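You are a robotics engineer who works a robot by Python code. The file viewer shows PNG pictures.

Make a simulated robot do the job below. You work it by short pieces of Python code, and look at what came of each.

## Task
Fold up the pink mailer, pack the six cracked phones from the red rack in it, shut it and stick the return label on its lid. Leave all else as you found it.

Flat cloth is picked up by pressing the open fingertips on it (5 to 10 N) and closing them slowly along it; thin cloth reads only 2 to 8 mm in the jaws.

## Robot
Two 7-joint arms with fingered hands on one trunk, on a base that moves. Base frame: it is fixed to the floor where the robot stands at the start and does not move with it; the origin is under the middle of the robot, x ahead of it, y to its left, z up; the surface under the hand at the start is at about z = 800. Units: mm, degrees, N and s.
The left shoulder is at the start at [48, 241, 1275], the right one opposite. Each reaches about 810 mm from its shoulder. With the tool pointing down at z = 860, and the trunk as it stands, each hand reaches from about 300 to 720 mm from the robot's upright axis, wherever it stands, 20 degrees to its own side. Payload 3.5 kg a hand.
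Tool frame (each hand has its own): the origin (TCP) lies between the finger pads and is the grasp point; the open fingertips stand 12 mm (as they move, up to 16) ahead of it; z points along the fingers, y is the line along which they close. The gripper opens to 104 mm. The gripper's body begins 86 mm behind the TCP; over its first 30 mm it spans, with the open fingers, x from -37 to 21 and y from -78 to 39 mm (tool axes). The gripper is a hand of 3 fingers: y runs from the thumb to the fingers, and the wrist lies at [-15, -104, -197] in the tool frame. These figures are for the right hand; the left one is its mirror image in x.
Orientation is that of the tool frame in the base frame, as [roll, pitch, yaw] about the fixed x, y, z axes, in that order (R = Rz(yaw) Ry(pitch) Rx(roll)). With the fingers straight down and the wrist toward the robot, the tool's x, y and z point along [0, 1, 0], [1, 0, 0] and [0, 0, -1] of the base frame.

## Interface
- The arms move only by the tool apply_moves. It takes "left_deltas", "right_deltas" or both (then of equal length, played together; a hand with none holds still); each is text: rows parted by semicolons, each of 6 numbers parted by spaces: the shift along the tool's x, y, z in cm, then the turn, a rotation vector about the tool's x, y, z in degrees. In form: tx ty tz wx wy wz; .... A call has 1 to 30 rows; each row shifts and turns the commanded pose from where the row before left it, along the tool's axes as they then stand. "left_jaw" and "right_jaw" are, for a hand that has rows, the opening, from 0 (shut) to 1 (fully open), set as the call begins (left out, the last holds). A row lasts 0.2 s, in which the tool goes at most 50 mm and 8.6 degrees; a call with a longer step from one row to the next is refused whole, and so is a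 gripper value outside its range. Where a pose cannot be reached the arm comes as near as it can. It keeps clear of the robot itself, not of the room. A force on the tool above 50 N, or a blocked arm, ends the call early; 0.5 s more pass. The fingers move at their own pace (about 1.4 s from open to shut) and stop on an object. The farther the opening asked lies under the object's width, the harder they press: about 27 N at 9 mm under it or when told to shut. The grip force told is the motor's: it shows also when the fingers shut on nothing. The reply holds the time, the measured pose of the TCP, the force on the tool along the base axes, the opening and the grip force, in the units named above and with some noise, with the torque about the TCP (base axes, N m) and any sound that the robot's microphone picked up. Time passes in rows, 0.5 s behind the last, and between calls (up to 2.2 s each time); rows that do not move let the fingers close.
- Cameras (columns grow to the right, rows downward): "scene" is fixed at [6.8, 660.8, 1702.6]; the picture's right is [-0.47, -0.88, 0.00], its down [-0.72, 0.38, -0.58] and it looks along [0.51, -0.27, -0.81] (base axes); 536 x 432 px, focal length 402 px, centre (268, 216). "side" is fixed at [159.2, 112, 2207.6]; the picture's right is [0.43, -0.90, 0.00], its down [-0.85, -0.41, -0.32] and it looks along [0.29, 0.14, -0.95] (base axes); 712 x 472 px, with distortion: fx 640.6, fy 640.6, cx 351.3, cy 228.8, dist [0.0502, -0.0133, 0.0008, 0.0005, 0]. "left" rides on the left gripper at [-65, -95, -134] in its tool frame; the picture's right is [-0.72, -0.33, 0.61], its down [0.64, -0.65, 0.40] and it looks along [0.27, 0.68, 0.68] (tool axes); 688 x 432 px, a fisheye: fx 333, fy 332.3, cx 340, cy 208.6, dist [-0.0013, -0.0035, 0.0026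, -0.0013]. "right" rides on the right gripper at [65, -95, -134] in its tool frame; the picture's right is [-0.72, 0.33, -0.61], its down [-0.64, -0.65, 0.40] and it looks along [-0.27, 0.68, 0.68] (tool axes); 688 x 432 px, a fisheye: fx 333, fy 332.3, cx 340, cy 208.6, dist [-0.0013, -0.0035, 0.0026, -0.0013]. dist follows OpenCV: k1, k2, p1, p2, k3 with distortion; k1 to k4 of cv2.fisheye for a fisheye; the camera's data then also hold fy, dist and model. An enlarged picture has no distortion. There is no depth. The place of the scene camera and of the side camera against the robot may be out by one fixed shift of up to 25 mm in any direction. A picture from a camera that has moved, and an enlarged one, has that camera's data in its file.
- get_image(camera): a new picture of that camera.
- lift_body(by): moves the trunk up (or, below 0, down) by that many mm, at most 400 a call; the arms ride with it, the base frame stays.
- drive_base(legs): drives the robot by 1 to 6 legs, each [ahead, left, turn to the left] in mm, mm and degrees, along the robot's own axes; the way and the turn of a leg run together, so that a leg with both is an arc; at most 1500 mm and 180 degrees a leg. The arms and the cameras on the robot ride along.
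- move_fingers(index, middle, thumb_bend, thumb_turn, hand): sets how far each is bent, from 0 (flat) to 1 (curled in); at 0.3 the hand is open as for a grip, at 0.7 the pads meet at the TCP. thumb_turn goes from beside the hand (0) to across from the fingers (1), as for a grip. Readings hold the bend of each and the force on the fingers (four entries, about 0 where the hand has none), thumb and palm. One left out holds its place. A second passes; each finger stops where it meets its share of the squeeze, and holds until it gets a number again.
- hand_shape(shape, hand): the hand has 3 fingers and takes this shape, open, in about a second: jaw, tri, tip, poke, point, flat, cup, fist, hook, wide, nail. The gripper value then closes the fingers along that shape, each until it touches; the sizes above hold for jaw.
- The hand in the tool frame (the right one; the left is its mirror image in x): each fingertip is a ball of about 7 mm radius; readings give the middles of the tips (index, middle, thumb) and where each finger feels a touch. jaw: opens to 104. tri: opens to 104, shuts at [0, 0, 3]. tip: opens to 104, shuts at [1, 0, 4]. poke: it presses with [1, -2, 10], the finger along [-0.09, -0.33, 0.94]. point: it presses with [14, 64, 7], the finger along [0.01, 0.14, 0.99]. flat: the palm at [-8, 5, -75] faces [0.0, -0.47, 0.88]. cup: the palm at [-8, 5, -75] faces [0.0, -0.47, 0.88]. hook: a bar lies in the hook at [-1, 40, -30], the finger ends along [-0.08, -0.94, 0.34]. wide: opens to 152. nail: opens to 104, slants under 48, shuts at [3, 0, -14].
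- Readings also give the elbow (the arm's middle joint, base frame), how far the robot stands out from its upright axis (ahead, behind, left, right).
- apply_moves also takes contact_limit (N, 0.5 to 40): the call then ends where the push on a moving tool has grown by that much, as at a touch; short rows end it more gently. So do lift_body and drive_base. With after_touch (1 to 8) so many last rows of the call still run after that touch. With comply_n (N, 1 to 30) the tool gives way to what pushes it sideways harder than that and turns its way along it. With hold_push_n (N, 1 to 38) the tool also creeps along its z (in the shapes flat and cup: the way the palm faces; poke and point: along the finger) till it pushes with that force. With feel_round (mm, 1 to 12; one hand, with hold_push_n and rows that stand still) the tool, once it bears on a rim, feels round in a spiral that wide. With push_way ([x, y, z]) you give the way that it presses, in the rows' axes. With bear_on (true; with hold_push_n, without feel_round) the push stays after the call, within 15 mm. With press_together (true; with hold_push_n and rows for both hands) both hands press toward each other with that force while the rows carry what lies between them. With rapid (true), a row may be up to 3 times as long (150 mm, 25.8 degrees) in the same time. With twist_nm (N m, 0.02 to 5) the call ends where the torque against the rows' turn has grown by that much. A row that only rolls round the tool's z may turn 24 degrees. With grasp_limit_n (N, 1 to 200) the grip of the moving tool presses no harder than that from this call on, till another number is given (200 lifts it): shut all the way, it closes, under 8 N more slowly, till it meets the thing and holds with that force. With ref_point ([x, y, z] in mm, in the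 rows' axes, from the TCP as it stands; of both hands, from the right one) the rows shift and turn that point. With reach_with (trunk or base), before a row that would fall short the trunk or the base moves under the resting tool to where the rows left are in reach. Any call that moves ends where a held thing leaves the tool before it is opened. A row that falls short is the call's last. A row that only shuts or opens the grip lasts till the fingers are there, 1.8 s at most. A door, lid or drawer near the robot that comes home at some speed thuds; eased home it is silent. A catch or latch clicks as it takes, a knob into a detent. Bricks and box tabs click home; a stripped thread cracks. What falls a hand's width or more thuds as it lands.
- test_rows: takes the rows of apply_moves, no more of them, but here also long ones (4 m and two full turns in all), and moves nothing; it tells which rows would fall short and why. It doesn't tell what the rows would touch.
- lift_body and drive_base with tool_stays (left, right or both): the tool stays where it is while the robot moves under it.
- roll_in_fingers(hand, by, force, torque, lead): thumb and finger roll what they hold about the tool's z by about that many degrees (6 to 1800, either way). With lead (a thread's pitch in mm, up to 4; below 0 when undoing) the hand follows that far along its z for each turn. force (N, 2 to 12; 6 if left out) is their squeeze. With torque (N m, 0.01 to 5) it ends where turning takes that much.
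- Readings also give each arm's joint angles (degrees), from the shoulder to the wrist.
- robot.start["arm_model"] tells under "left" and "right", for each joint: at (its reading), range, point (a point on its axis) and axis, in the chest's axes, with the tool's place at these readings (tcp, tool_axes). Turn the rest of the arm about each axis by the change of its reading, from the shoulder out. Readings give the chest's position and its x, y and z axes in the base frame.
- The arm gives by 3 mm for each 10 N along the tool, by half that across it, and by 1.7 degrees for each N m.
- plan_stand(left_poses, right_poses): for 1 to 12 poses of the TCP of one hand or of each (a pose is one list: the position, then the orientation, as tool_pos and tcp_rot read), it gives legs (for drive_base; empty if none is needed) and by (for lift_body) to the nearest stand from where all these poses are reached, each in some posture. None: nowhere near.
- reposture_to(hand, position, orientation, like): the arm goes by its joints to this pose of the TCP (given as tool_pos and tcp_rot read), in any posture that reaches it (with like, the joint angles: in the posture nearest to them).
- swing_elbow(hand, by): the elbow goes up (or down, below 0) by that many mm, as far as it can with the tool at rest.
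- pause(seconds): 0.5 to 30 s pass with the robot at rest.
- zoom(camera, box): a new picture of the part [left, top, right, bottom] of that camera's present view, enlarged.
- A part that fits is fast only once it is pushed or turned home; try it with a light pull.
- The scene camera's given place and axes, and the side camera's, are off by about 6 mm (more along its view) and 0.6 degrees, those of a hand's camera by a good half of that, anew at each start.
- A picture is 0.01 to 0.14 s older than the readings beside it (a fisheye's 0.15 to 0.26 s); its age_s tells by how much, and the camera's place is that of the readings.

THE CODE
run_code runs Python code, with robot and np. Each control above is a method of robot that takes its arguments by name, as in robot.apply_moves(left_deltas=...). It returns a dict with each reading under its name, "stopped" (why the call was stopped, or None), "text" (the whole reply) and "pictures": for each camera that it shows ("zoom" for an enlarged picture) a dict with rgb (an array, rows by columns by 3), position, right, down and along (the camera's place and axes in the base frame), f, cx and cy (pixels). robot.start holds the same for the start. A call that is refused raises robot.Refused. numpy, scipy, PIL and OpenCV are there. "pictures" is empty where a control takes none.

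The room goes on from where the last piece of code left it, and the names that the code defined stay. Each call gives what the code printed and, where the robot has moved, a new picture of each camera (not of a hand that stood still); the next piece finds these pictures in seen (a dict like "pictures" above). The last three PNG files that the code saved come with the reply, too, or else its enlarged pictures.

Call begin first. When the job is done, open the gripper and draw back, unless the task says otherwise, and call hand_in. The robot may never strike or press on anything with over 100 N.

Request:
begin()

```text
The code runs in /workdir/runs/start0.
clock: 0.0
left_tool_pos: [385.7, 321.2, 1025.7]
left_tcp_rot: [180.0, 0.0, 90.0]
left_force: [0.3, -0.4, 0.5]
left_torque: [0.02, -0.01, 0.02]
left_gripper_width: 103.7
left_gripper_force: 0.0
left_shape: jaw
left_bend: [0.3, 0.3, 0.3, 0.97]
left_finger forces: [0.0, 0.0, 0.0, 0.0, 0.1, 0.0]
left_fingertips: [[-6.5, 57.8, 3.0], [10.8, 58.9, 4.6], [0.4, -59.1, 2.7]]
left_joint angles: [5.5, 54.1, 2.5, 138.9, 42.9, -89.5, 36.4]
left_elbow: [80.3, 484.8, 1099.1]
right_tool_pos: [563.6, -64.2, 966.3]
right_tcp_rot: [180.0, 0.0, 90.0]
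right_force: [0.3, 0.6, -0.7]
right_torque: [-0.03, 0.04, 0.0]
right_gripper_width: 103.6
right_gripper_force: 0.1
right_shape: jaw
right_bend: [0.3, 0.3, 0.3, 0.97]
right_finger forces: [0.0, 0.0, 0.0, 0.0, 0.1, 0.1]
right_fingertips: [[6.5, 58.6, 3.2], [-11.0, 59.2, 3.5], [0.4, -59.6, 2.1]]
right_joint angles: [71.3, 20.8, -78.8, 88.7, 34.2, -77.0, 68.8]
right_elbow: [323.2, -319.5, 1167.7]
trunk travel left (down, up): [-370.0, 384.0]
robot x, y, heading: [-0.5, -0.7, -0.3]
stands out: [640.0, 240.0, 563.0, 388.0]
chest position: [28.6, 0.5, 1277.8]
chest axes: [[0.997, 0.0, -0.078], [0.0, 1.0, 0.0], [0.078, 0.0, 0.997]]
at 0 s; pictures: scene, right, left, side
```

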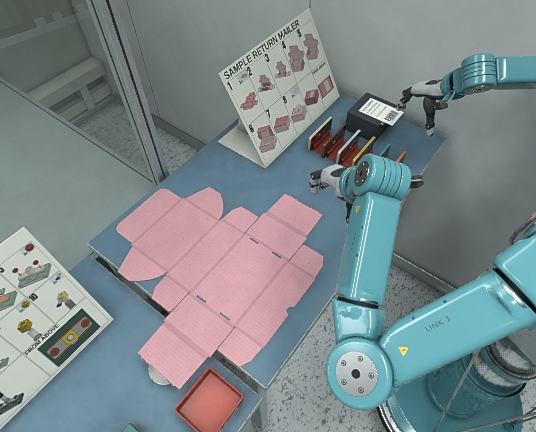

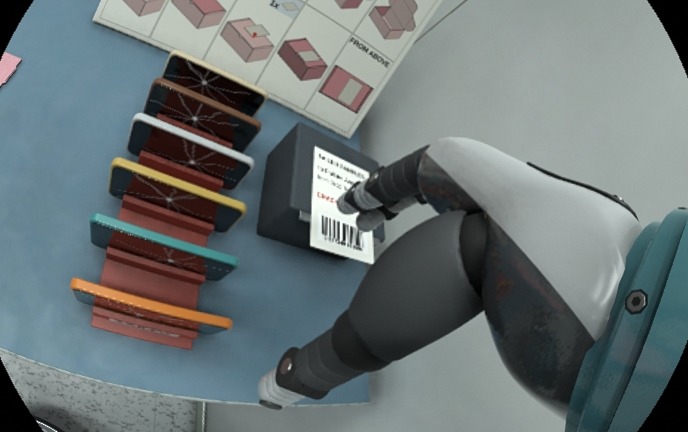

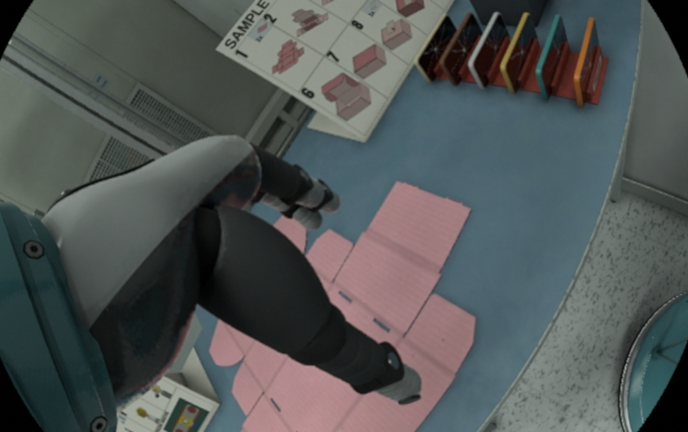

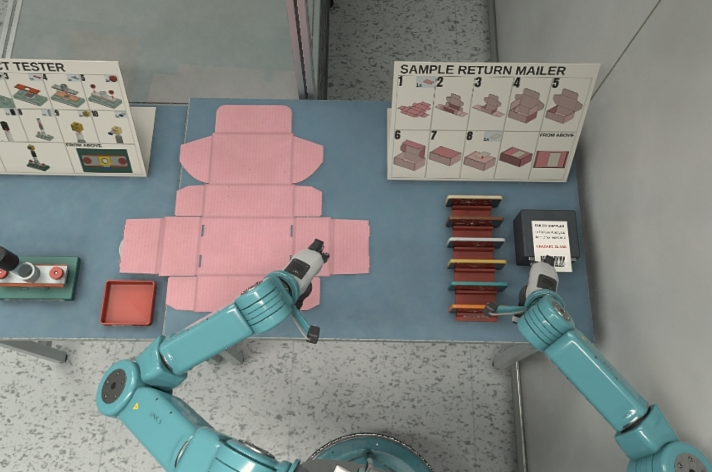

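```python
from PIL import Image
import cv2
def save(p,name):
    Image.fromarray(np.asarray(p['rgb']).astype(np.uint8)).save(name)
r=robot.zoom(camera='side',box=[385,55,605,190]); 
print(r['text']); print({k:(v if k!='rgb' else v.shape) for k,v in r['pictures']['zoom'].items()})
save(r['pictures']['zoom'],'card.png')
r=robot.zoom(camera='side',box=[110,90,390,325]); save(r['pictures']['zoom'],'mailer.png')
r=robot.zoom(camera='scene',box=[210,0,345,170]); save(r['pictures']['zoom'],'card2.png')
print(robot.start.keys())
print(robot.start['arm_model'])
for k,v in robot.start['pictures'].items(): print(k,{a:(b if a!='rgb' else b.shape) for a,b in v.items()})
```

```text
3.26 times; it has an f, cx and cy of its own
{'position': array([ 159.2,  112. , 2207.6]), 'right': array([ 0.4298, -0.9029,  0.    ]), 'down': array([-0.8541, -0.4065, -0.3243]), 'along': array([ 0.2929,  0.1394, -0.9459]), 'f': 2091.5, 'cx': -109.8, 'cy': 583.1, 'age_s': 0.104, 'rgb': (475, 712, 3)}
dict_keys(['stopped', 'text', 'clock', 'left_tool_pos', 'left_tcp_rot', 'left_force', 'left_torque', 'left_gripper_width', 'left_gripper_force', 'left_shape', 'left_bend', 'left_finger forces', 'left_fingertips', 'left_joint angles', 'left_elbow', 'right_tool_pos', 'right_tcp_rot', 'right_force', 'right_torque', 'right_gripper_width', 'right_gripper_force', 'right_shape', 'right_bend', 'right_finger forces', 'right_fingertips', 'right_joint angles', 'right_elbow', 'trunk travel left (down, up)', 'robot x, y, heading', 'stands out', 'chest position', 'chest axes', 'pictures', 'arm_model'])
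{'left': {'at': [5.52, 54.09, 2.53, 138.92, 42.92, -89.52, 36.42], 'range': [[-66.0, 170.0], [-23.0, 147.0], [-147.0, 147.0], [2.0, 144.0], [-164.0, 164.0], [-115.0, 115.0], [-172.0, 172.0]], 'point': [[20.0, 173.5, 0.0], [20.0, 240.5, 0.0], [25.1, 313.8, -52.8], [65.5, 485.5, -172.3], [142.2, 448.5, -133.6], [257.5, 336.1, -33.9], [293.9, 336.1, -75.1]], 'axis': [[0.0, -1.0, 0.0], [0.9954, 0.0, 0.0961], [-0.0564, -0.8099, 0.5838], [0.1217, -0.586, -0.8011], [-0.6087, 0.5935, -0.5265], [-0.4449, -0.8048, -0.3929], [-0.662, 0.0, 0.7495]], 'slides': [False, False, False, False, False, False, False], 'tcp': [376.9, 321.0, -222.4], 'tool_axes': [[-0.0002, 1.0, -0.0002], [0.997, 0.0002, 0.0777], [0.0777, -0.0002, -0.997]]}, 'right': {'at': [71.32, 20.82, -78.83, 88.65, 34.23, -77.01, 68.77], 'range': [[-66.0, 170.0], [-23.0, 147.0], [-147.0, 147.0], [2.0, 144.0], [-164.0, 164.0], [-115.0, 115.0], [-172.0, 172.0]], 'point': [[20.0, -173.5, 0.0], [20.0, -240.5, 0.0], [100.1, -272.7, -27.1], [298.3, -321.4, -88.2], [360.3, -251.3, -91.1], [438.5, -79.3, -78.9], [474.9, -79.3, -120.1]], 'axis': [[0.0, -1.0, 0.0], [-0.3204, 0.0, -0.9473], [0.8854, -0.3555, -0.2994], [0.2491, -0.181, 0.9514], [0.4131, 0.9084, 0.0647], [0.6986, -0.3617, 0.6173], [0.6621, -0.0004, -0.7495]], 'slides': [False, False, False, False, False, False, False], 'tcp': [557.9, -64.3, -267.4], 'tool_axes': [[-0.0001, 1.0, -0.0006], [0.997, 0.0002, 0.0777], [0.0777, -0.0006, -0.997]]}}
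scene {'position': array([   6.8,  660.8, 1702.6]), 'right': array([-0.4692, -0.8831,  0.    ]), 'down': array([-0.7185,  0.3818, -0.5814]), 'along': array([ 0.5134, -0.2728, -0.8136]), 'f': 402.3, 'cx': 268.0, 'cy': 216.0, 'age_s': 0.118, 'rgb': (432, 536, 3)}
right {'position': array([ 467.2,    2.5, 1101.9]), 'right': array([ 0.3264, -0.7187,  0.6139]), 'down': array([-0.6535, -0.6408, -0.4029]), 'along': array([ 0.6829, -0.2696, -0.6789]), 'f': 333.0, 'cx': 340.0, 'cy': 208.6, 'fy': 332.3, 'dist': array([-0.0013, -0.0035,  0.0026, -0.0013]), 'model': 'fisheye', 'age_s': 0.233, 'rgb': (432, 688, 3)}
left {'position': array([ 290.2,  255.7, 1160. ]), 'right': array([-0.3251, -0.7204, -0.6126]), 'down': array([-0.6543,  0.639 , -0.4043]), 'along': array([ 0.6827,  0.2694, -0.6791]), 'f': 333.0, 'cx': 340.0, 'cy': 208.6, 'fy': 332.3, 'dist': array([-0.0013, -0.0035,  0.0026, -0.0013]), 'model': 'fisheye', 'age_s': 0.202, 'rgb': (432, 688, 3)}
side {'position': array([ 159.2,  112. , 2207.6]), 'right': array([ 0.4298, -0.9029,  0.    ]), 'down': array([-0.8541, -0.4065, -0.3243]), 'along': array([ 0.2929,  0.1394, -0.9459]), 'f': 640.6, 'cx': 351.3, 'cy': 228.8, 'fy': 640.6, 'dist': array([ 0.0502, -0.0133,  0.0008,  0.0005,  0.    ]), 'model': 'radial', 'age_s': 0.104, 'rgb': (472, 712, 3)}
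at 0 s; pictures: card.png, mailer.png, card2.png
```

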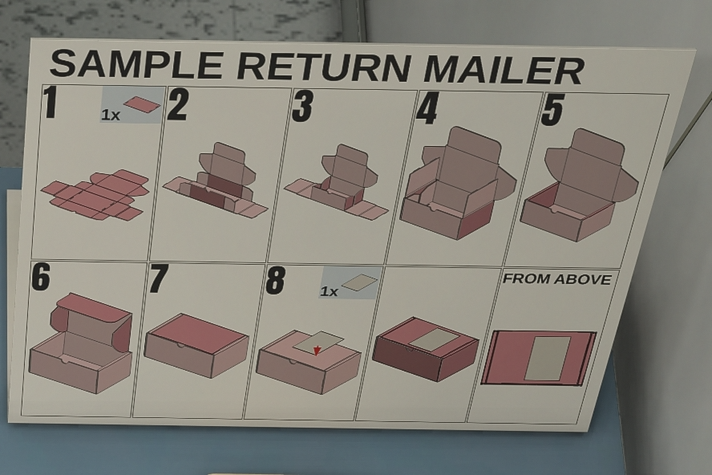

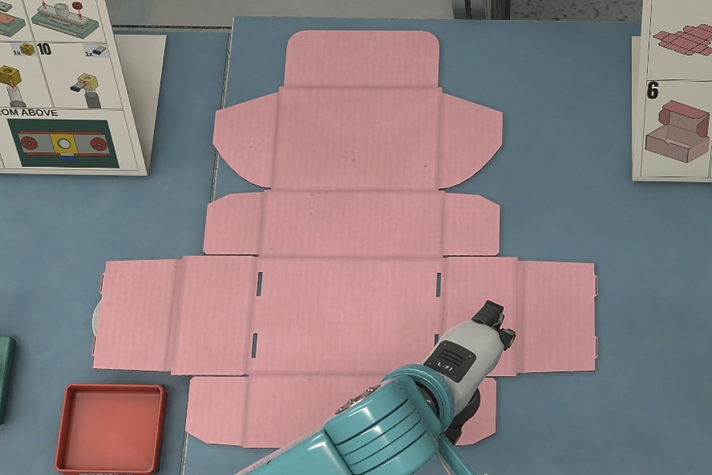

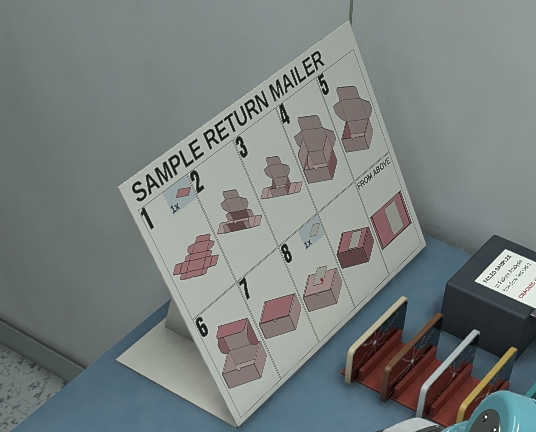

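```python
r=robot.zoom(camera='side',box=[395,78,505,130]); save(r['pictures']['zoom'],'a.png')
r=robot.zoom(camera='side',box=[490,78,595,135]); save(r['pictures']['zoom'],'b.png')
r=robot.zoom(camera='side',box=[388,128,500,182]); save(r['pictures']['zoom'],'c.png')
```

```text
at 0 s; pictures: a.png, b.png, c.png
```

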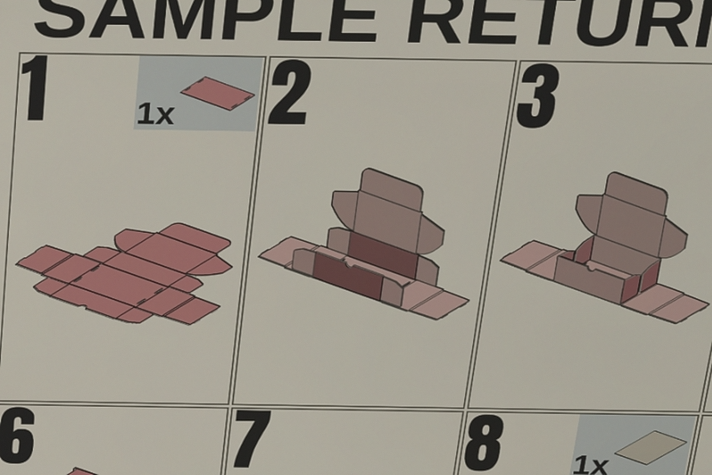

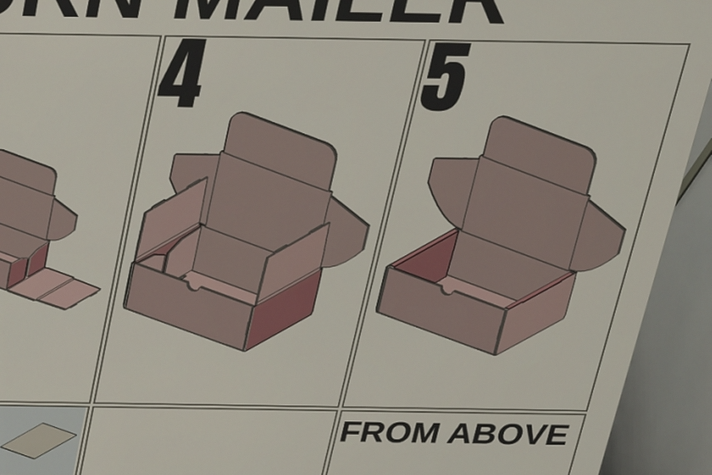

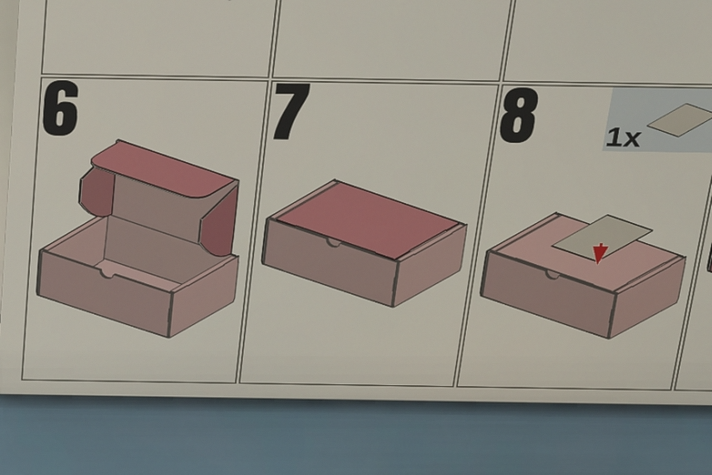

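```python
r=robot.zoom(camera='side',box=[480,128,590,185]); save(r['pictures']['zoom'],'a.png')
r=robot.zoom(camera='side',box=[420,185,600,340]); save(r['pictures']['zoom'],'b.png')
r=robot.zoom(camera='scene',box=[290,80,430,190]); save(r['pictures']['zoom'],'c.png')
```

```text
at 0 s; pictures: a.png, b.png, c.png
```

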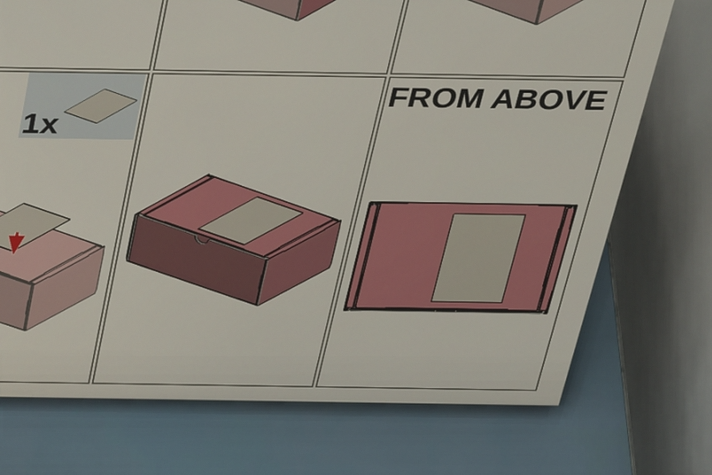

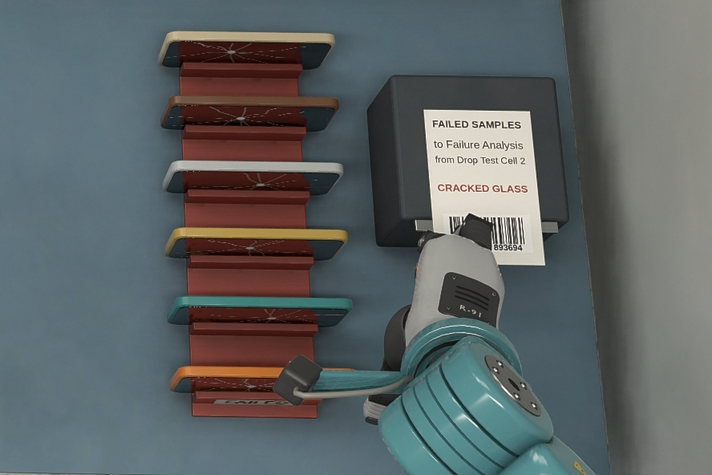

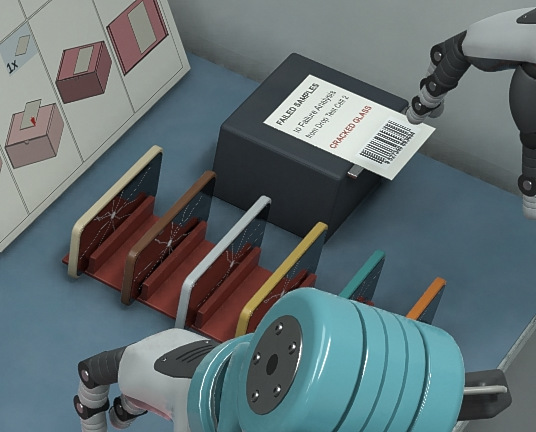

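```python
import numpy as np, cv2
from PIL import Image, ImageDraw
from scipy.spatial.transform import Rotation as Rot
np.set_printoptions(precision=1,suppress=True,linewidth=160)
def camR(p): return np.array([p['right'],p['down'],p['along']],float)
def proj(p,P):
    P=np.atleast_2d(np.asarray(P,float)); Q=(P-p['position'])@camR(p).T
    fy=p.get('fy',p['f']); m=p.get('model')
    if m=='fisheye':
        r=np.hypot(Q[:,0],Q[:,1]); th=np.arctan2(r,Q[:,2]); k=p['dist']
        td=th*(1+k[0]*th**2+k[1]*th**4+k[2]*th**6+k[3]*th**8)
        x=Q[:,0]/np.maximum(r,1e-9)*td; y=Q[:,1]/np.maximum(r,1e-9)*td
    else:
        x=Q[:,0]/Q[:,2]; y=Q[:,1]/Q[:,2]
        if m=='radial':
            k1,k2,p1,p2,k3=p['dist']; r2=x*x+y*y; s=1+k1*r2+k2*r2**2+k3*r2**3
            x,y=x*s+2*p1*x*y+p2*(r2+2*x*x), y*s+p1*(r2+2*y*y)+2*p2*x*y
    return np.stack([p['f']*x+p['cx'],fy*y+p['cy']],1)
def ray(p,u,v):
    fy=p.get('fy',p['f']); m=p.get('model'); x=(u-p['cx'])/p['f']; y=(v-p['cy'])/fy
    if m=='fisheye':
        td=np.hypot(x,y); th=td; k=p['dist']
        for i in range(20): th=td/(1+k[0]*th**2+k[1]*th**4+k[2]*th**6+k[3]*th**8)
        d=np.array([np.sin(th)*x/max(td,1e-9),np.sin(th)*y/max(td,1e-9),np.cos(th)])
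    else:
        if m=='radial':
            k1,k2,p1,p2,k3=p['dist']; x0,y0=x,y
            for i in range(20):
                r2=x*x+y*y; s=1+k1*r2+k2*r2**2+k3*r2**3
                x,y=(x0-2*p1*x*y-p2*(r2+2*x*x))/s,(y0-p1*(r2+2*y*y)-2*p2*x*y)/s
        d=np.array([x,y,1.])
    d=d@camR(p); return d/np.linalg.norm(d)
def onz(p,u,v,z):
    d=ray(p,u,v); o=np.asarray(p['position'],float); return o+d*(z-o[2])/d[2]
def tri(*obs):
    A=np.zeros((3,3)); b=np.zeros(3)
    for p,u,v in obs:
        d=ray(p,u,v); M=np.eye(3)-np.outer(d,d); A+=M; b+=M@p['position']
    X=np.linalg.solve(A,b)
    return X,[float(np.linalg.norm(np.cross(X-p['position'],ray(p,u,v)))) for p,u,v in obs]
def topview(p,z,xr,yr,s=1.0,grid=50):
    xs=np.arange(xr[1],xr[0],-1/s); ys=np.arange(yr[1],yr[0],-1/s)
    X,Y=np.meshgrid(xs,ys,indexing='ij'); P=np.stack([X.ravel(),Y.ravel(),np.full(X.size,z)],1)
    uv=proj(p,P).astype(np.float32)
    im=cv2.remap(np.asarray(p['rgb']).astype(np.uint8),uv[:,0].reshape(X.shape),uv[:,1].reshape(X.shape),cv2.INTER_CUBIC)
    im=Image.fromarray(im); d=ImageDraw.Draw(im,'RGBA')
    if grid:
        for x in range(int(np.ceil(xr[0]/grid))*grid,int(xr[1]),grid):
            d.line([(0,(xr[1]-x)*s),(im.size[0],(xr[1]-x)*s)],fill=(255,255,0,70)); d.text((2,(xr[1]-x)*s),str(x),fill=(255,255,0,255))
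        for y in range(int(np.ceil(yr[0]/grid))*grid,int(yr[1]),grid):
            d.line([((yr[1]-y)*s,0),((yr[1]-y)*s,im.size[1])],fill=(255,255,0,70)); d.text(((yr[1]-y)*s+2,2),str(y),fill=(255,255,0,255))
    return im
S0=robot.start['pictures']
topview(S0['side'],800,(100,1050),(-250,950),0.9,100).save('a.png')
topview(S0['scene'],800,(100,1050),(-250,950),0.9,100).save('b.png')
```

```text
at 0 s; pictures: a.png, b.png
```

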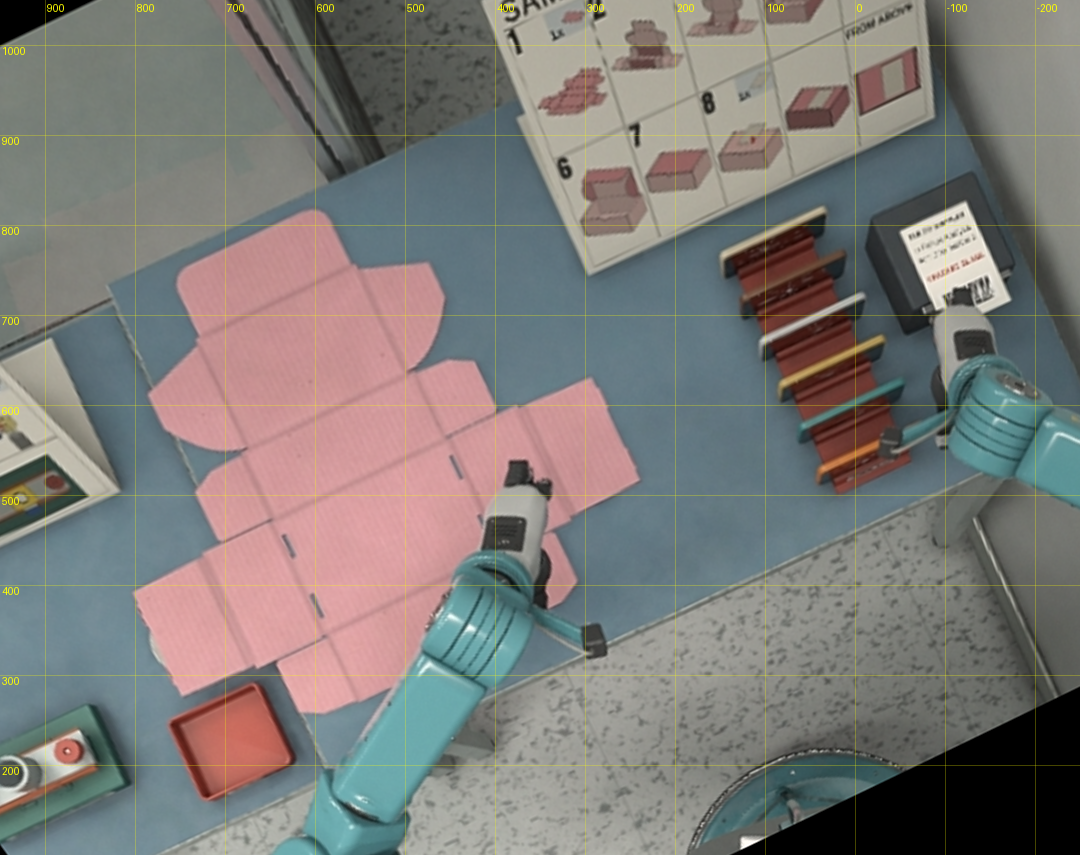

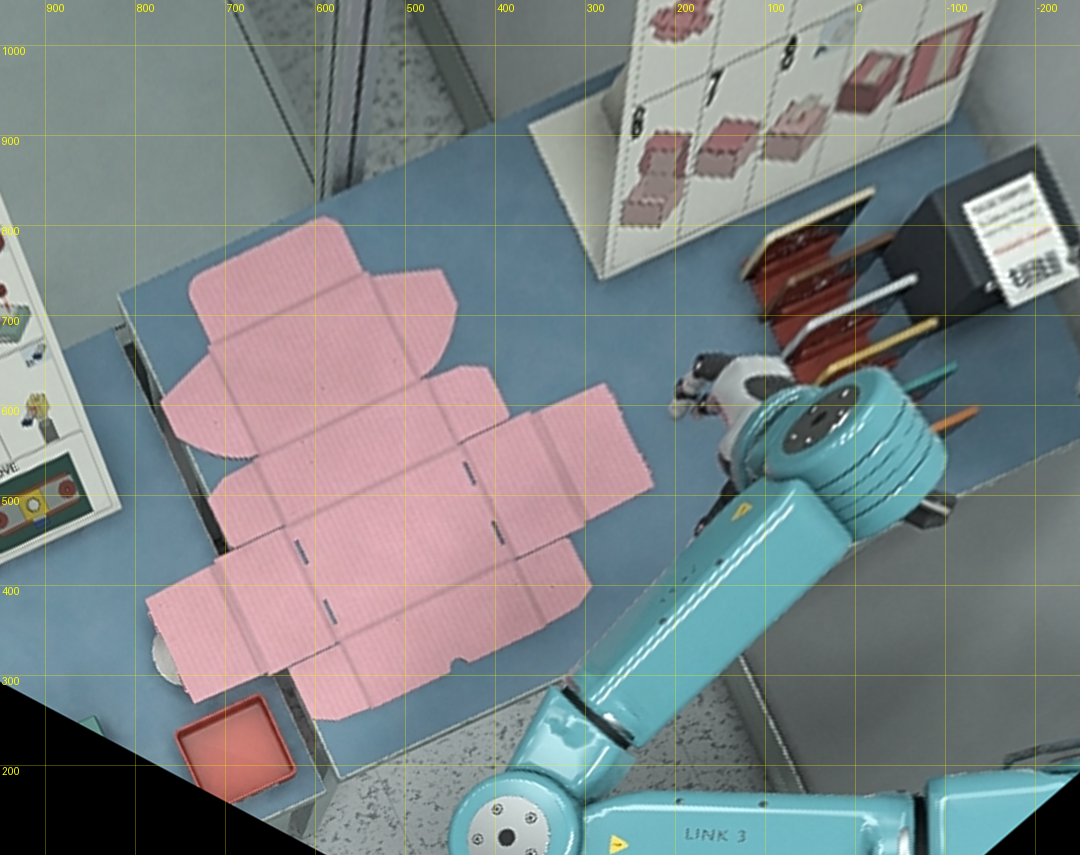

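```python
r=robot.zoom(camera='scene',box=[120,290,270,432]); save(r['pictures']['zoom'],'a.png'); za=r['pictures']['zoom']
r=robot.zoom(camera='scene',box=[210,180,340,330]); save(r['pictures']['zoom'],'b.png'); zb=r['pictures']['zoom']
r=robot.zoom(camera='scene',box=[80,170,260,320]); save(r['pictures']['zoom'],'c.png'); zc=r['pictures']['zoom']
```

```text
at 0 s; pictures: a.png, b.png, c.png
```

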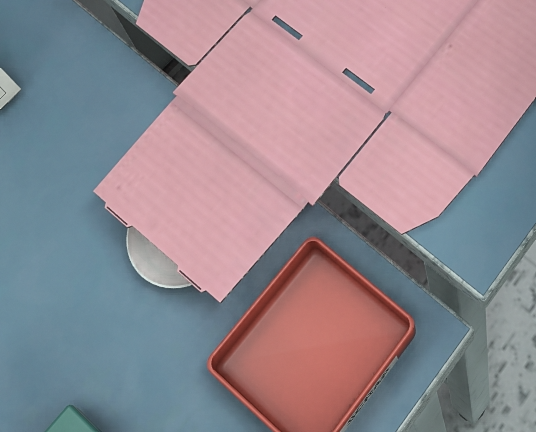

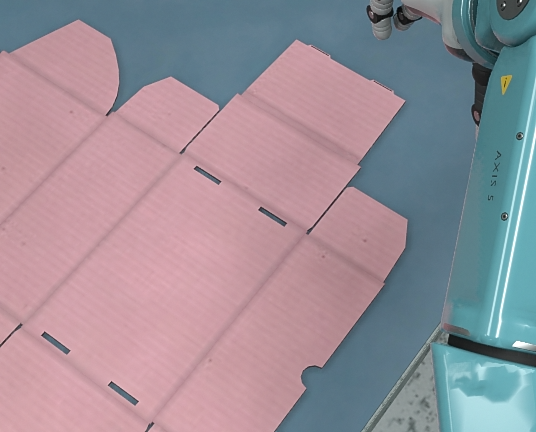

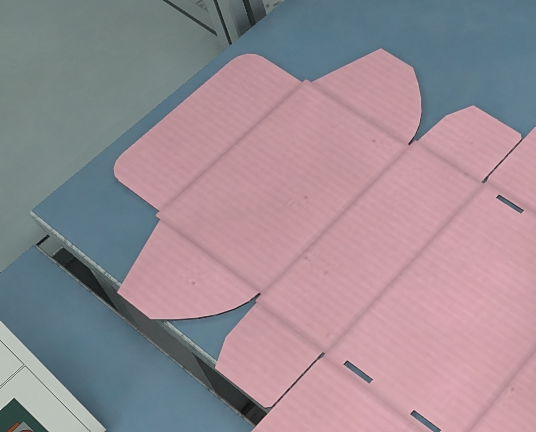

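```python
sc,sd=S0['scene'],S0['side']
zm=robot.zoom(camera='side',box=[80,200,240,345])['pictures']['zoom']; save(zm,'a.png')
zm2=robot.zoom(camera='side',box=[160,85,340,225])['pictures']['zoom']; save(zm2,'b.png')
```

```text
at 0 s; pictures: a.png, b.png
```

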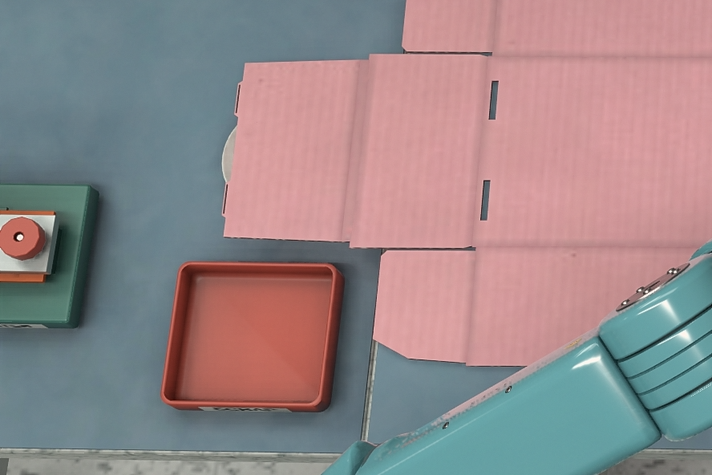

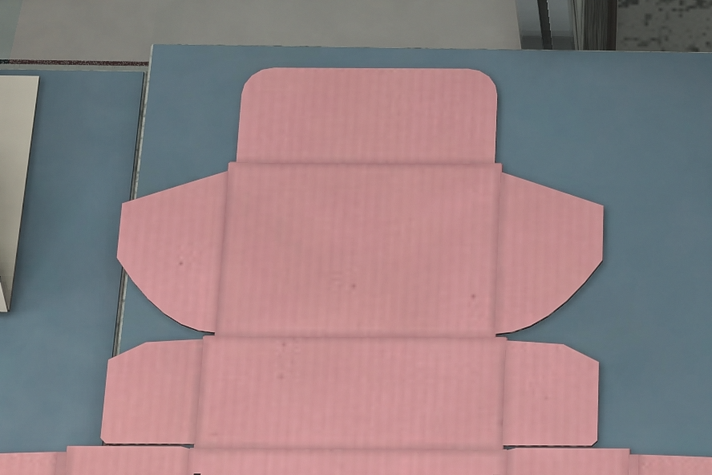

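```python
def shows(p,name,scale=1):
    im=Image.fromarray(np.asarray(p['rgb']).astype(np.uint8))
    if scale!=1: im=im.resize((int(im.size[0]*scale),int(im.size[1]*scale)),Image.BICUBIC)
    im.save(name)
# shared points: scene zoom (za/zc) and side zoom (zm/zm2)
pts={'tray far right rim':((za,313,238),(zm,340,266)),
     'flap far left corner':((za,94,191),(zm,245,63)),
     'flap near left corner':((za,220,302),(zm,224,237)),
     'slot near':((za,358,81),(zm,486,200)),
     'table far left':((zc,33,212),(zm2,153,45)),
     'nb table far right':((zc,36,246),(zm2,143,72)),
     'lid far right':((zc,307,80),(zm2,501,164)),
     'lid far left':((zc,157,216),(zm2,229,163)),
     'ear near L':((za,339,182),(zm,381,255))}
for k,v in pts.items(): print(k,tri(*v))
print(onz(sd,166,337,800),onz(sd,595,344,800),onz(sd,190,98,800))
```

```text
tray far right rim (array([287.4, 663.7, 789. ]), [7.52105941514823, 7.521059415148255])
flap far left corner (array([384.1, 790.7, 811.6]), [6.979118615387727, 6.979118615387606])
flap near left corner (array([269.4, 736.2, 814.6]), [6.472162996502708, 6.4721629965028225])
slot near (array([369.3, 587.8, 813.7]), [6.598250547870025, 6.598250547869984])
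table far left (array([727.2, 822.6, 799.5]), [7.83523303173782, 7.835233031737896])
nb table far right (array([718.4, 836. , 762.6]), [8.632861124980401, 8.632861124980321])
lid far right (array([746.2, 545.8, 808.8]), [7.416524260156339, 7.416524260156433])
lid far left (array([664.4, 722.5, 806.5]), [7.392808094481693, 7.392808094481638])
ear near L (array([304.2, 631.3, 819.1]), [6.244986118894056, 6.244986118893892])
[195.5 577.7 800. ] [ 583.9 -271.4  800. ] [733.2 829.3 800. ]
at 0 s; pictures: none, as the robot has not moved
```

```python
TH=np.radians(24.8)
RW=np.array([[np.cos(TH),-np.sin(TH),0],[np.sin(TH),np.cos(TH),0],[0,0,1]])  # W axes in base
def toW(p): return np.asarray(p,float)@RW
def toB(p): return np.asarray(p,float)@RW.T
def rpy2R(r): return Rot.from_euler('xyz',r,degrees=True).as_matrix()
LAST=dict(robot.start)
CMD={}
def meas(h):
    return toW(LAST[h+'_tool_pos']), RW.T@rpy2R(LAST[h+'_tcp_rot'])
def sync(h=None):
    for k in ([h] if h else ['left','right']): CMD[k]=meas(k)
def upd(r):
    for k,v in r.items():
        if k!='pictures': LAST[k]=v
    return r
def wpic(p):
    q=dict(p)
    for k in ['position','right','down','along']: q[k]=toW(p[k])
    return q
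def tipsW(h):
    p,R=meas(h); return np.array(LAST[h+'_fingertips'])@R.T+p
def st(hs=('left','right')):
    if isinstance(hs,str): hs=(hs,)
    for h in hs:
        p,R=meas(h)
        print(h,'p',p,'z',np.round(R[:,2],2).tolist(),'y',np.round(R[:,1],2).tolist(),'F',toW(LAST[h+'_force']),'w',LAST[h+'_gripper_width'],'gf',LAST[h+'_gripper_force'],'ff',LAST[h+'_finger forces'],LAST[h+'_shape'])
        print('   tips',tipsW(h).round(1).tolist(),'q',LAST[h+'_joint angles'],'elb',toW(LAST[h+'_elbow']))
    print('t',LAST['clock'],'stopped',LAST.get('stopped'))
def Rzy(z,y):
    z=np.asarray(z,float); z=z/np.linalg.norm(z); y=np.asarray(y,float); y=y-z*(y@z); y/=np.linalg.norm(y)
    return np.stack([np.cross(y,z),y,z],1)
def rot(axis,deg):
    a={'u':[1,0,0],'v':[0,1,0],'z':[0,0,1]}[axis] if isinstance(axis,str) else axis
    a=np.asarray(a,float); return Rot.from_rotvec(a/np.linalg.norm(a)*np.radians(deg)).as_matrix()
DOWN=Rzy([0,0,-1],[1,0,0])
def interp(a,b,n):
    rv=Rot.from_matrix(a[1].T@b[1]).as_rotvec()
    return [(a[0]+(b[0]-a[0])*i/n, a[1]@Rot.from_rotvec(rv*i/n).as_matrix()) for i in range(1,n+1)]
def nsteps(a,b,mm,dg):
    return max(1,int(np.ceil(max(np.linalg.norm(b[0]-a[0])/mm,np.degrees(Rot.from_matrix(a[1].T@b[1]).magnitude())/dg)-1e-6)))
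def rowstr(a,seq):
    out=[]
    for b in seq:
        t=a[1].T@(b[0]-a[0])/10; w=np.degrees(Rot.from_matrix(a[1].T@b[1]).as_rotvec())
        out.append(' '.join('%.4f'%x for x in (*t,*w))); a=b
    return '; '.join(out)
def norm_wp(h,wps):
    if isinstance(wps,tuple): wps=[wps]
    out=[]; R=CMD[h][1]
    for w in wps:
        if w[1] is not None: R=np.asarray(w[1],float)
        out.append((np.asarray(w[0],float),R))
    return out
def go(left=None,right=None,mm=30,dg=7,hold=0,quiet=False,**kw):
    W={h:norm_wp(h,w) for h,w in (('left',left),('right',right)) if w is not None}
    n=max(len(w) for w in W.values())
    for h in W: W[h]=W[h]+[W[h][-1]]*(n-len(W[h]))
    seq={h:[] for h in W}; prev={h:CMD[h] for h in W}
    for i in range(n):
        k=max(nsteps(prev[h],W[h][i],mm,dg) for h in W)
        for h in W: seq[h]+=interp(prev[h],W[h][i],k); prev[h]=W[h][i]
    for h in W: seq[h]+=[seq[h][-1]]*hold
    N=len(next(iter(seq.values())))
    for i in range(0,N,30):
        a={h+'_deltas':rowstr(CMD[h],seq[h][i:i+30]) for h in W}
        r=upd(robot.apply_moves(**a,**kw))
        bad=r['stopped'] is not None
        for h in W: CMD[h]=seq[h][min(i+29,N-1)]
        extra=[l for l in r['text'].split('\n') if not any(l.startswith(x) for x in ('clock','left_','right_','trunk travel','robot x','stands out','chest '))]
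        if extra and not quiet: print('>>',' | '.join(extra))
        if bad or 'hold_push_n' in kw or 'comply_n' in kw:
            for h in W: sync(h)
        if bad: break
    for h in W:
        e=meas(h)[0]-CMD[h][0]
        if np.linalg.norm(e)>3 and not quiet: print('dev',h,e)
    return r
def test(left=None,right=None):
    a={}
    for h,w in (('left',left),('right',right)):
        if w is not None: a[h+'_deltas']=rowstr(CMD[h],norm_wp(h,w))
    r=robot.test_rows(**a); print(r['text']); return r
sync()
p,R=CMD['right']
r=go(right=(p+[0,0,70],None)); print(r['text'])
r=upd(robot.drive_base(legs=[[0,0,24.8]])); sync(); print(r['stopped'],r['robot x, y, heading'])
st()
```

```text
>> right joints allow a turn about the tool's z of: [90.0, -110.0]
clock: 1.1
left_tool_pos: [385.6, 321.2, 1025.7]
left_tcp_rot: [180.0, 0.0, 90.0]
left_force: [-0.5, -0.6, 0.6]
left_torque: [-0.01, 0.02, 0.01]
left_gripper_width: 103.7
left_gripper_force: 0.0
left_shape: jaw
left_bend: [0.3, 0.3, 0.3, 0.97]
left_finger forces: [0.0, 0.1, 0.0, 0.1, 0.1, 0.0]
left_fingertips: [[-6.5, 57.8, 3.0], [10.8, 58.9, 4.6], [0.4, -59.1, 2.7]]
left_joint angles: [5.5, 54.1, 2.5, 138.9, 42.9, -89.5, 36.4]
left_elbow: [80.3, 484.8, 1099.1]
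right_tool_pos: [563.2, -65.7, 1034.5]
right_tcp_rot: [180.0, 0.0, 90.0]
right_force: [-0.3, 0.6, 0.3]
right_torque: [0.01, 0.01, 0.01]
right_gripper_width: 103.6
right_gripper_force: 0.0
right_shape: jaw
right_bend: [0.3, 0.3, 0.3, 0.97]
right_finger forces: [0.0, 0.0, 0.0, 0.0, 0.1, 0.0]
right_fingertips: [[6.5, 58.6, 3.2], [-11.0, 59.2, 3.5], [0.4, -59.6, 2.1]]
right_joint angles: [76.8, 21.4, -74.1, 92.6, 39.8, -84.7, 66.2]
right_elbow: [325.2, -327.3, 1194.0]
right joints allow a turn about the tool's z of: [90.0, -110.0]
trunk travel left (down, up): [-370.0, 384.0]
robot x, y, heading: [-0.5, -0.7, -0.3]
stands out: [639.0, 240.0, 563.0, 392.0]
chest position: [28.5, 0.4, 1277.8]
chest axes: [[0.997, 0.0, -0.078], [0.0, 1.0, 0.0001], [0.078, -0.0001, 0.997]]
None [1.4, -1.0, 24.9]
left p [ 385.5  323.4 1025.1] z [0.0, 0.0, -1.0] y [1.0, 0.01, 0.0] F [ 0.1 -0.  -0.3] w 103.7 gf 0.1 ff [0.0, 0.0, 0.1, 0.1, 0.0, 0.1] jaw
   tips [[443.3, 317.2, 1022.1], [444.4, 334.5, 1020.5], [326.4, 323.5, 1022.4]] q [5.5, 54.1, 2.5, 138.9, 42.9, -89.5, 36.4] elb [  78.5  485.6 1098.5]
right p [ 562.2  -61.7 1034.3] z [0.0, 0.0, -1.0] y [1.0, 0.01, 0.0] F [-0.4  0.7  0.6] w 103.6 gf 0.0 ff [0.0, 0.0, 0.0, 0.0, 0.0, 0.0] jaw
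   tips [[620.7, -54.9, 1031.1], [621.4, -72.4, 1030.8], [502.6, -61.6, 1032.2]] q [76.8, 21.3, -74.2, 92.5, 39.8, -84.7, 66.2] elb [ 329.1 -323.8 1193.2]
t 2.9 stopped None
at 3 s; pictures: scene, right, left, side
```

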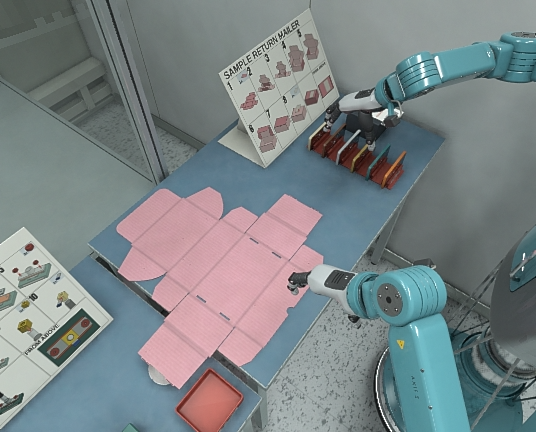

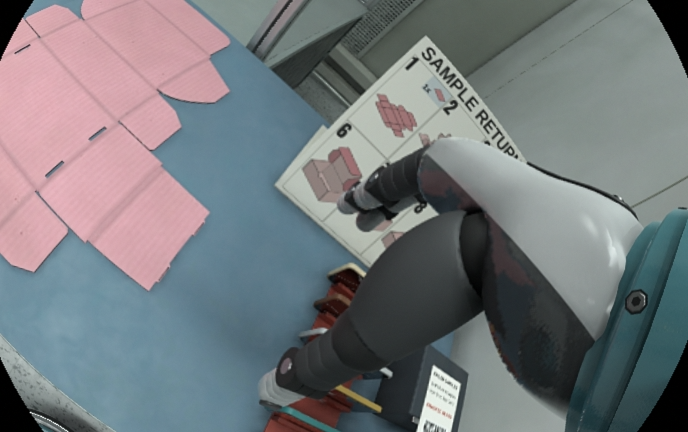

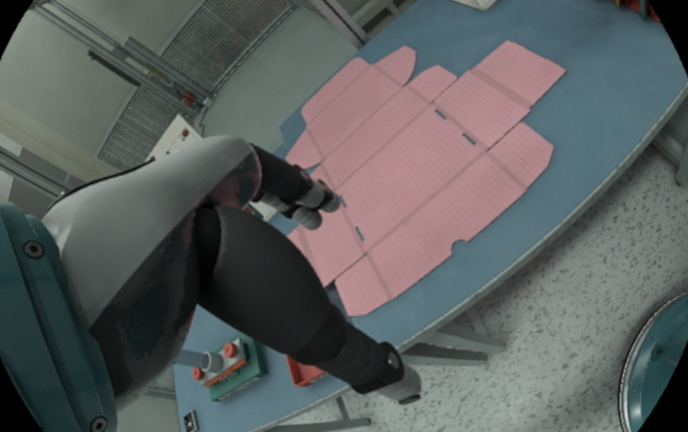

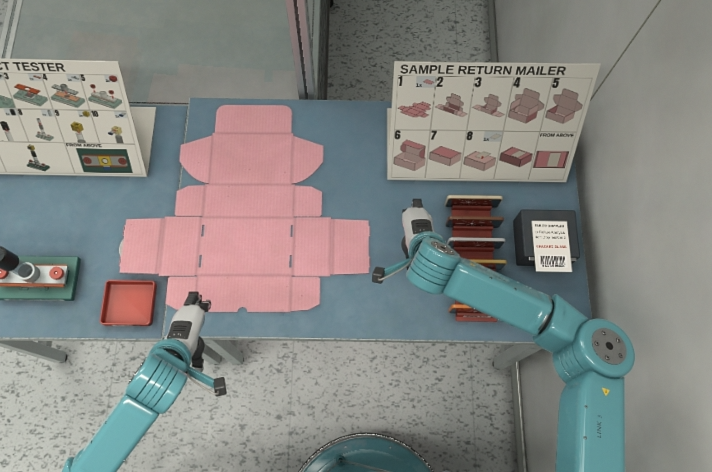

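```python
def zoomW(cam,box): return wpic(robot.zoom(camera=cam,box=[int(round(b)) for b in box])['pictures']['zoom'])
def getW(cam): return wpic(robot.get_image(camera=cam)['pictures'][cam])
flat_side=zoomW('side',[110,90,390,325]); flat_scene=zoomW('scene',[100,175,340,400])
flat_r=wpic(seen['right']); flat_l=wpic(seen['left'])
topview(flat_side,802,(420,1020),(-40,600),1.6,50).save('a.png')
topview(flat_r,802,(420,1020),(-40,600),1.6,50).save('b.png')
topview(flat_l,802,(420,1020),(-40,600),1.6,50).save('c.png')
```

```text
at 3 s; pictures: a.png, b.png, c.png
```

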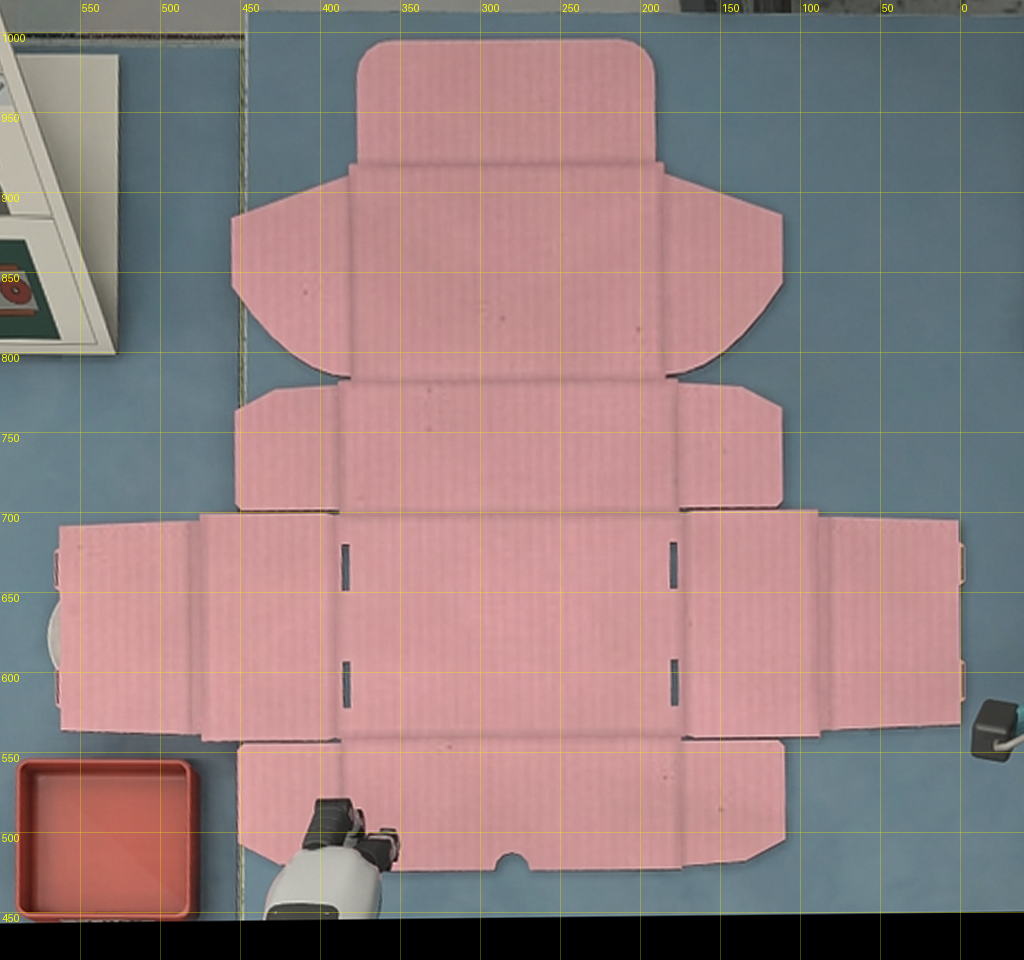

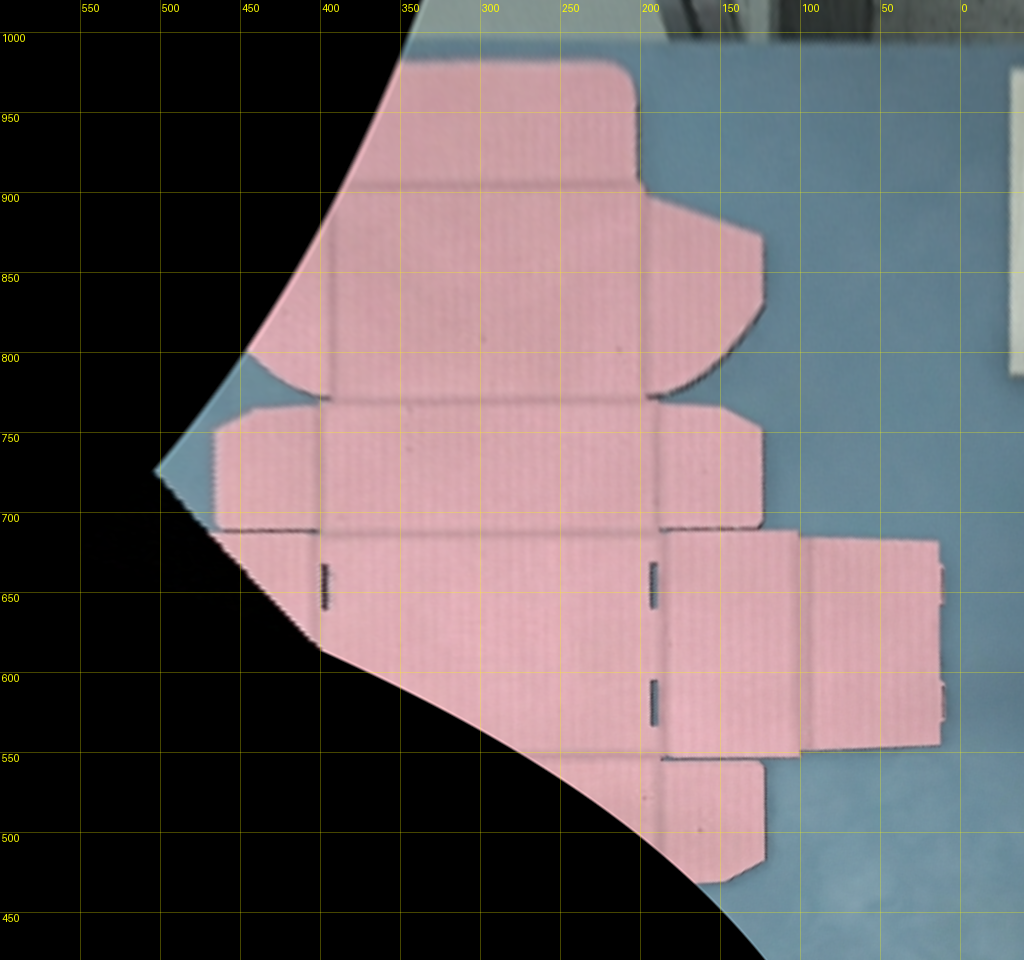

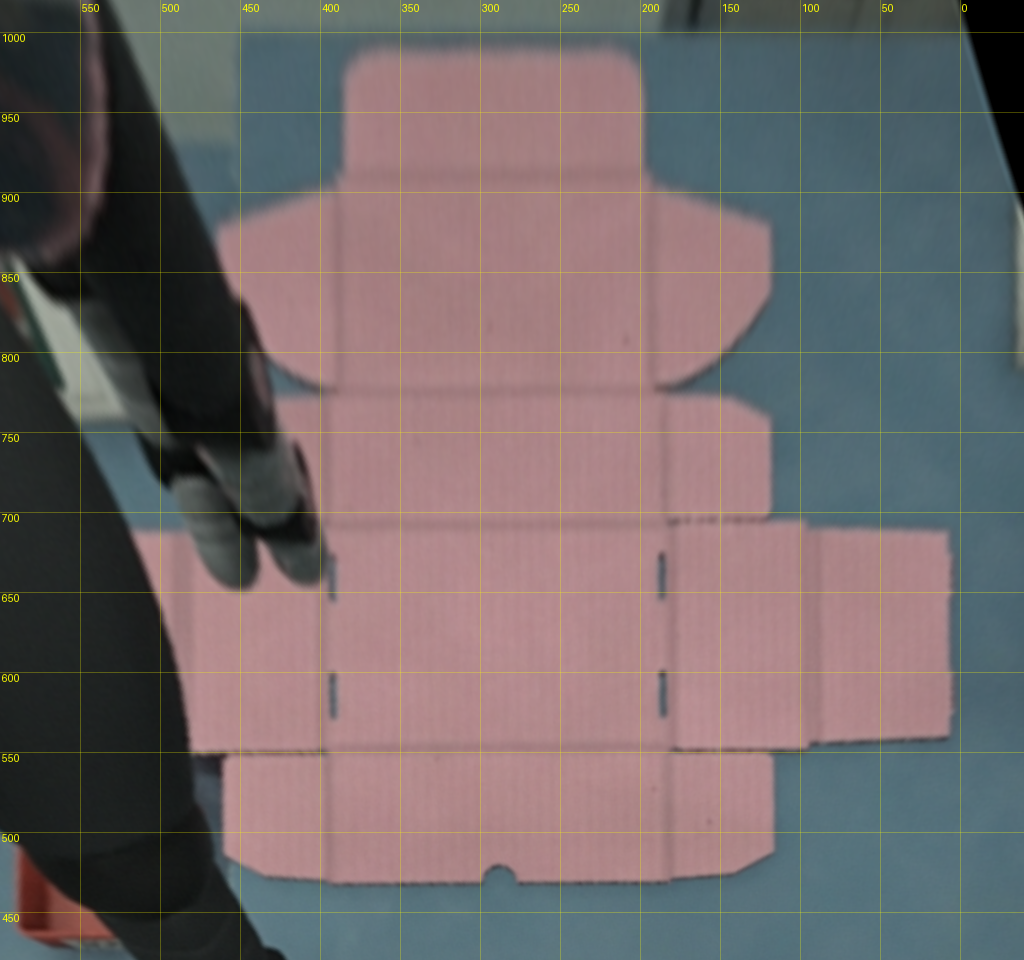

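```python
r=upd(robot.drive_base(legs=[[0,270,0]])); sync(); print(r['stopped'],r['robot x, y, heading'])
st()
def zoomat(cam,P,half=50):
    p=wpic(S0[cam]) if cam in ('side','scene') else getW(cam)
    c=proj(p,P)[0]; H,Wd=p['rgb'].shape[:2]; hw=half*Wd/H
    x0=min(max(c[0]-hw,0),Wd-2*hw); y0=min(max(c[1]-half,0),H-2*half)
    return zoomW(cam,[x0,y0,x0+2*hw,y0+2*half])
save(zoomat('scene',meas('right')[0]+[-30,0,70],60),'a.png')
```

```text
None [-117.2, 244.9, 25.5]
left p [ 381.1  595.4 1024.4] z [-0.0, -0.0, -1.0] y [1.0, 0.01, -0.0] F [0.3 0.7 0.2] w 103.7 gf 0.1 ff [0.0, 0.1, 0.0, 0.0, 0.0, 0.1] jaw
   tips [[439.0, 589.7, 1021.4], [439.8, 607.0, 1019.8], [322.0, 594.9, 1021.7]] q [5.5, 54.1, 2.5, 138.9, 42.9, -89.5, 36.4] elb [  69.4  753.3 1100. ]
right p [ 561.4  212.  1035.4] z [-0.0, 0.0, -1.0] y [1.0, 0.01, 0.0] F [0.2 0.1 0.1] w 103.6 gf 0.0 ff [0.1, 0.1, 0.0, 0.0, 0.0, 0.0] jaw
   tips [[619.9, 219.3, 1032.2], [620.7, 201.8, 1031.9], [501.8, 211.5, 1033.3]] q [76.8, 21.3, -74.1, 92.5, 39.8, -84.6, 66.2] elb [ 332.   -51.1 1194.2]
t 5.1 stopped None
at 5 s; pictures: scene, right, left, side, a.png
```

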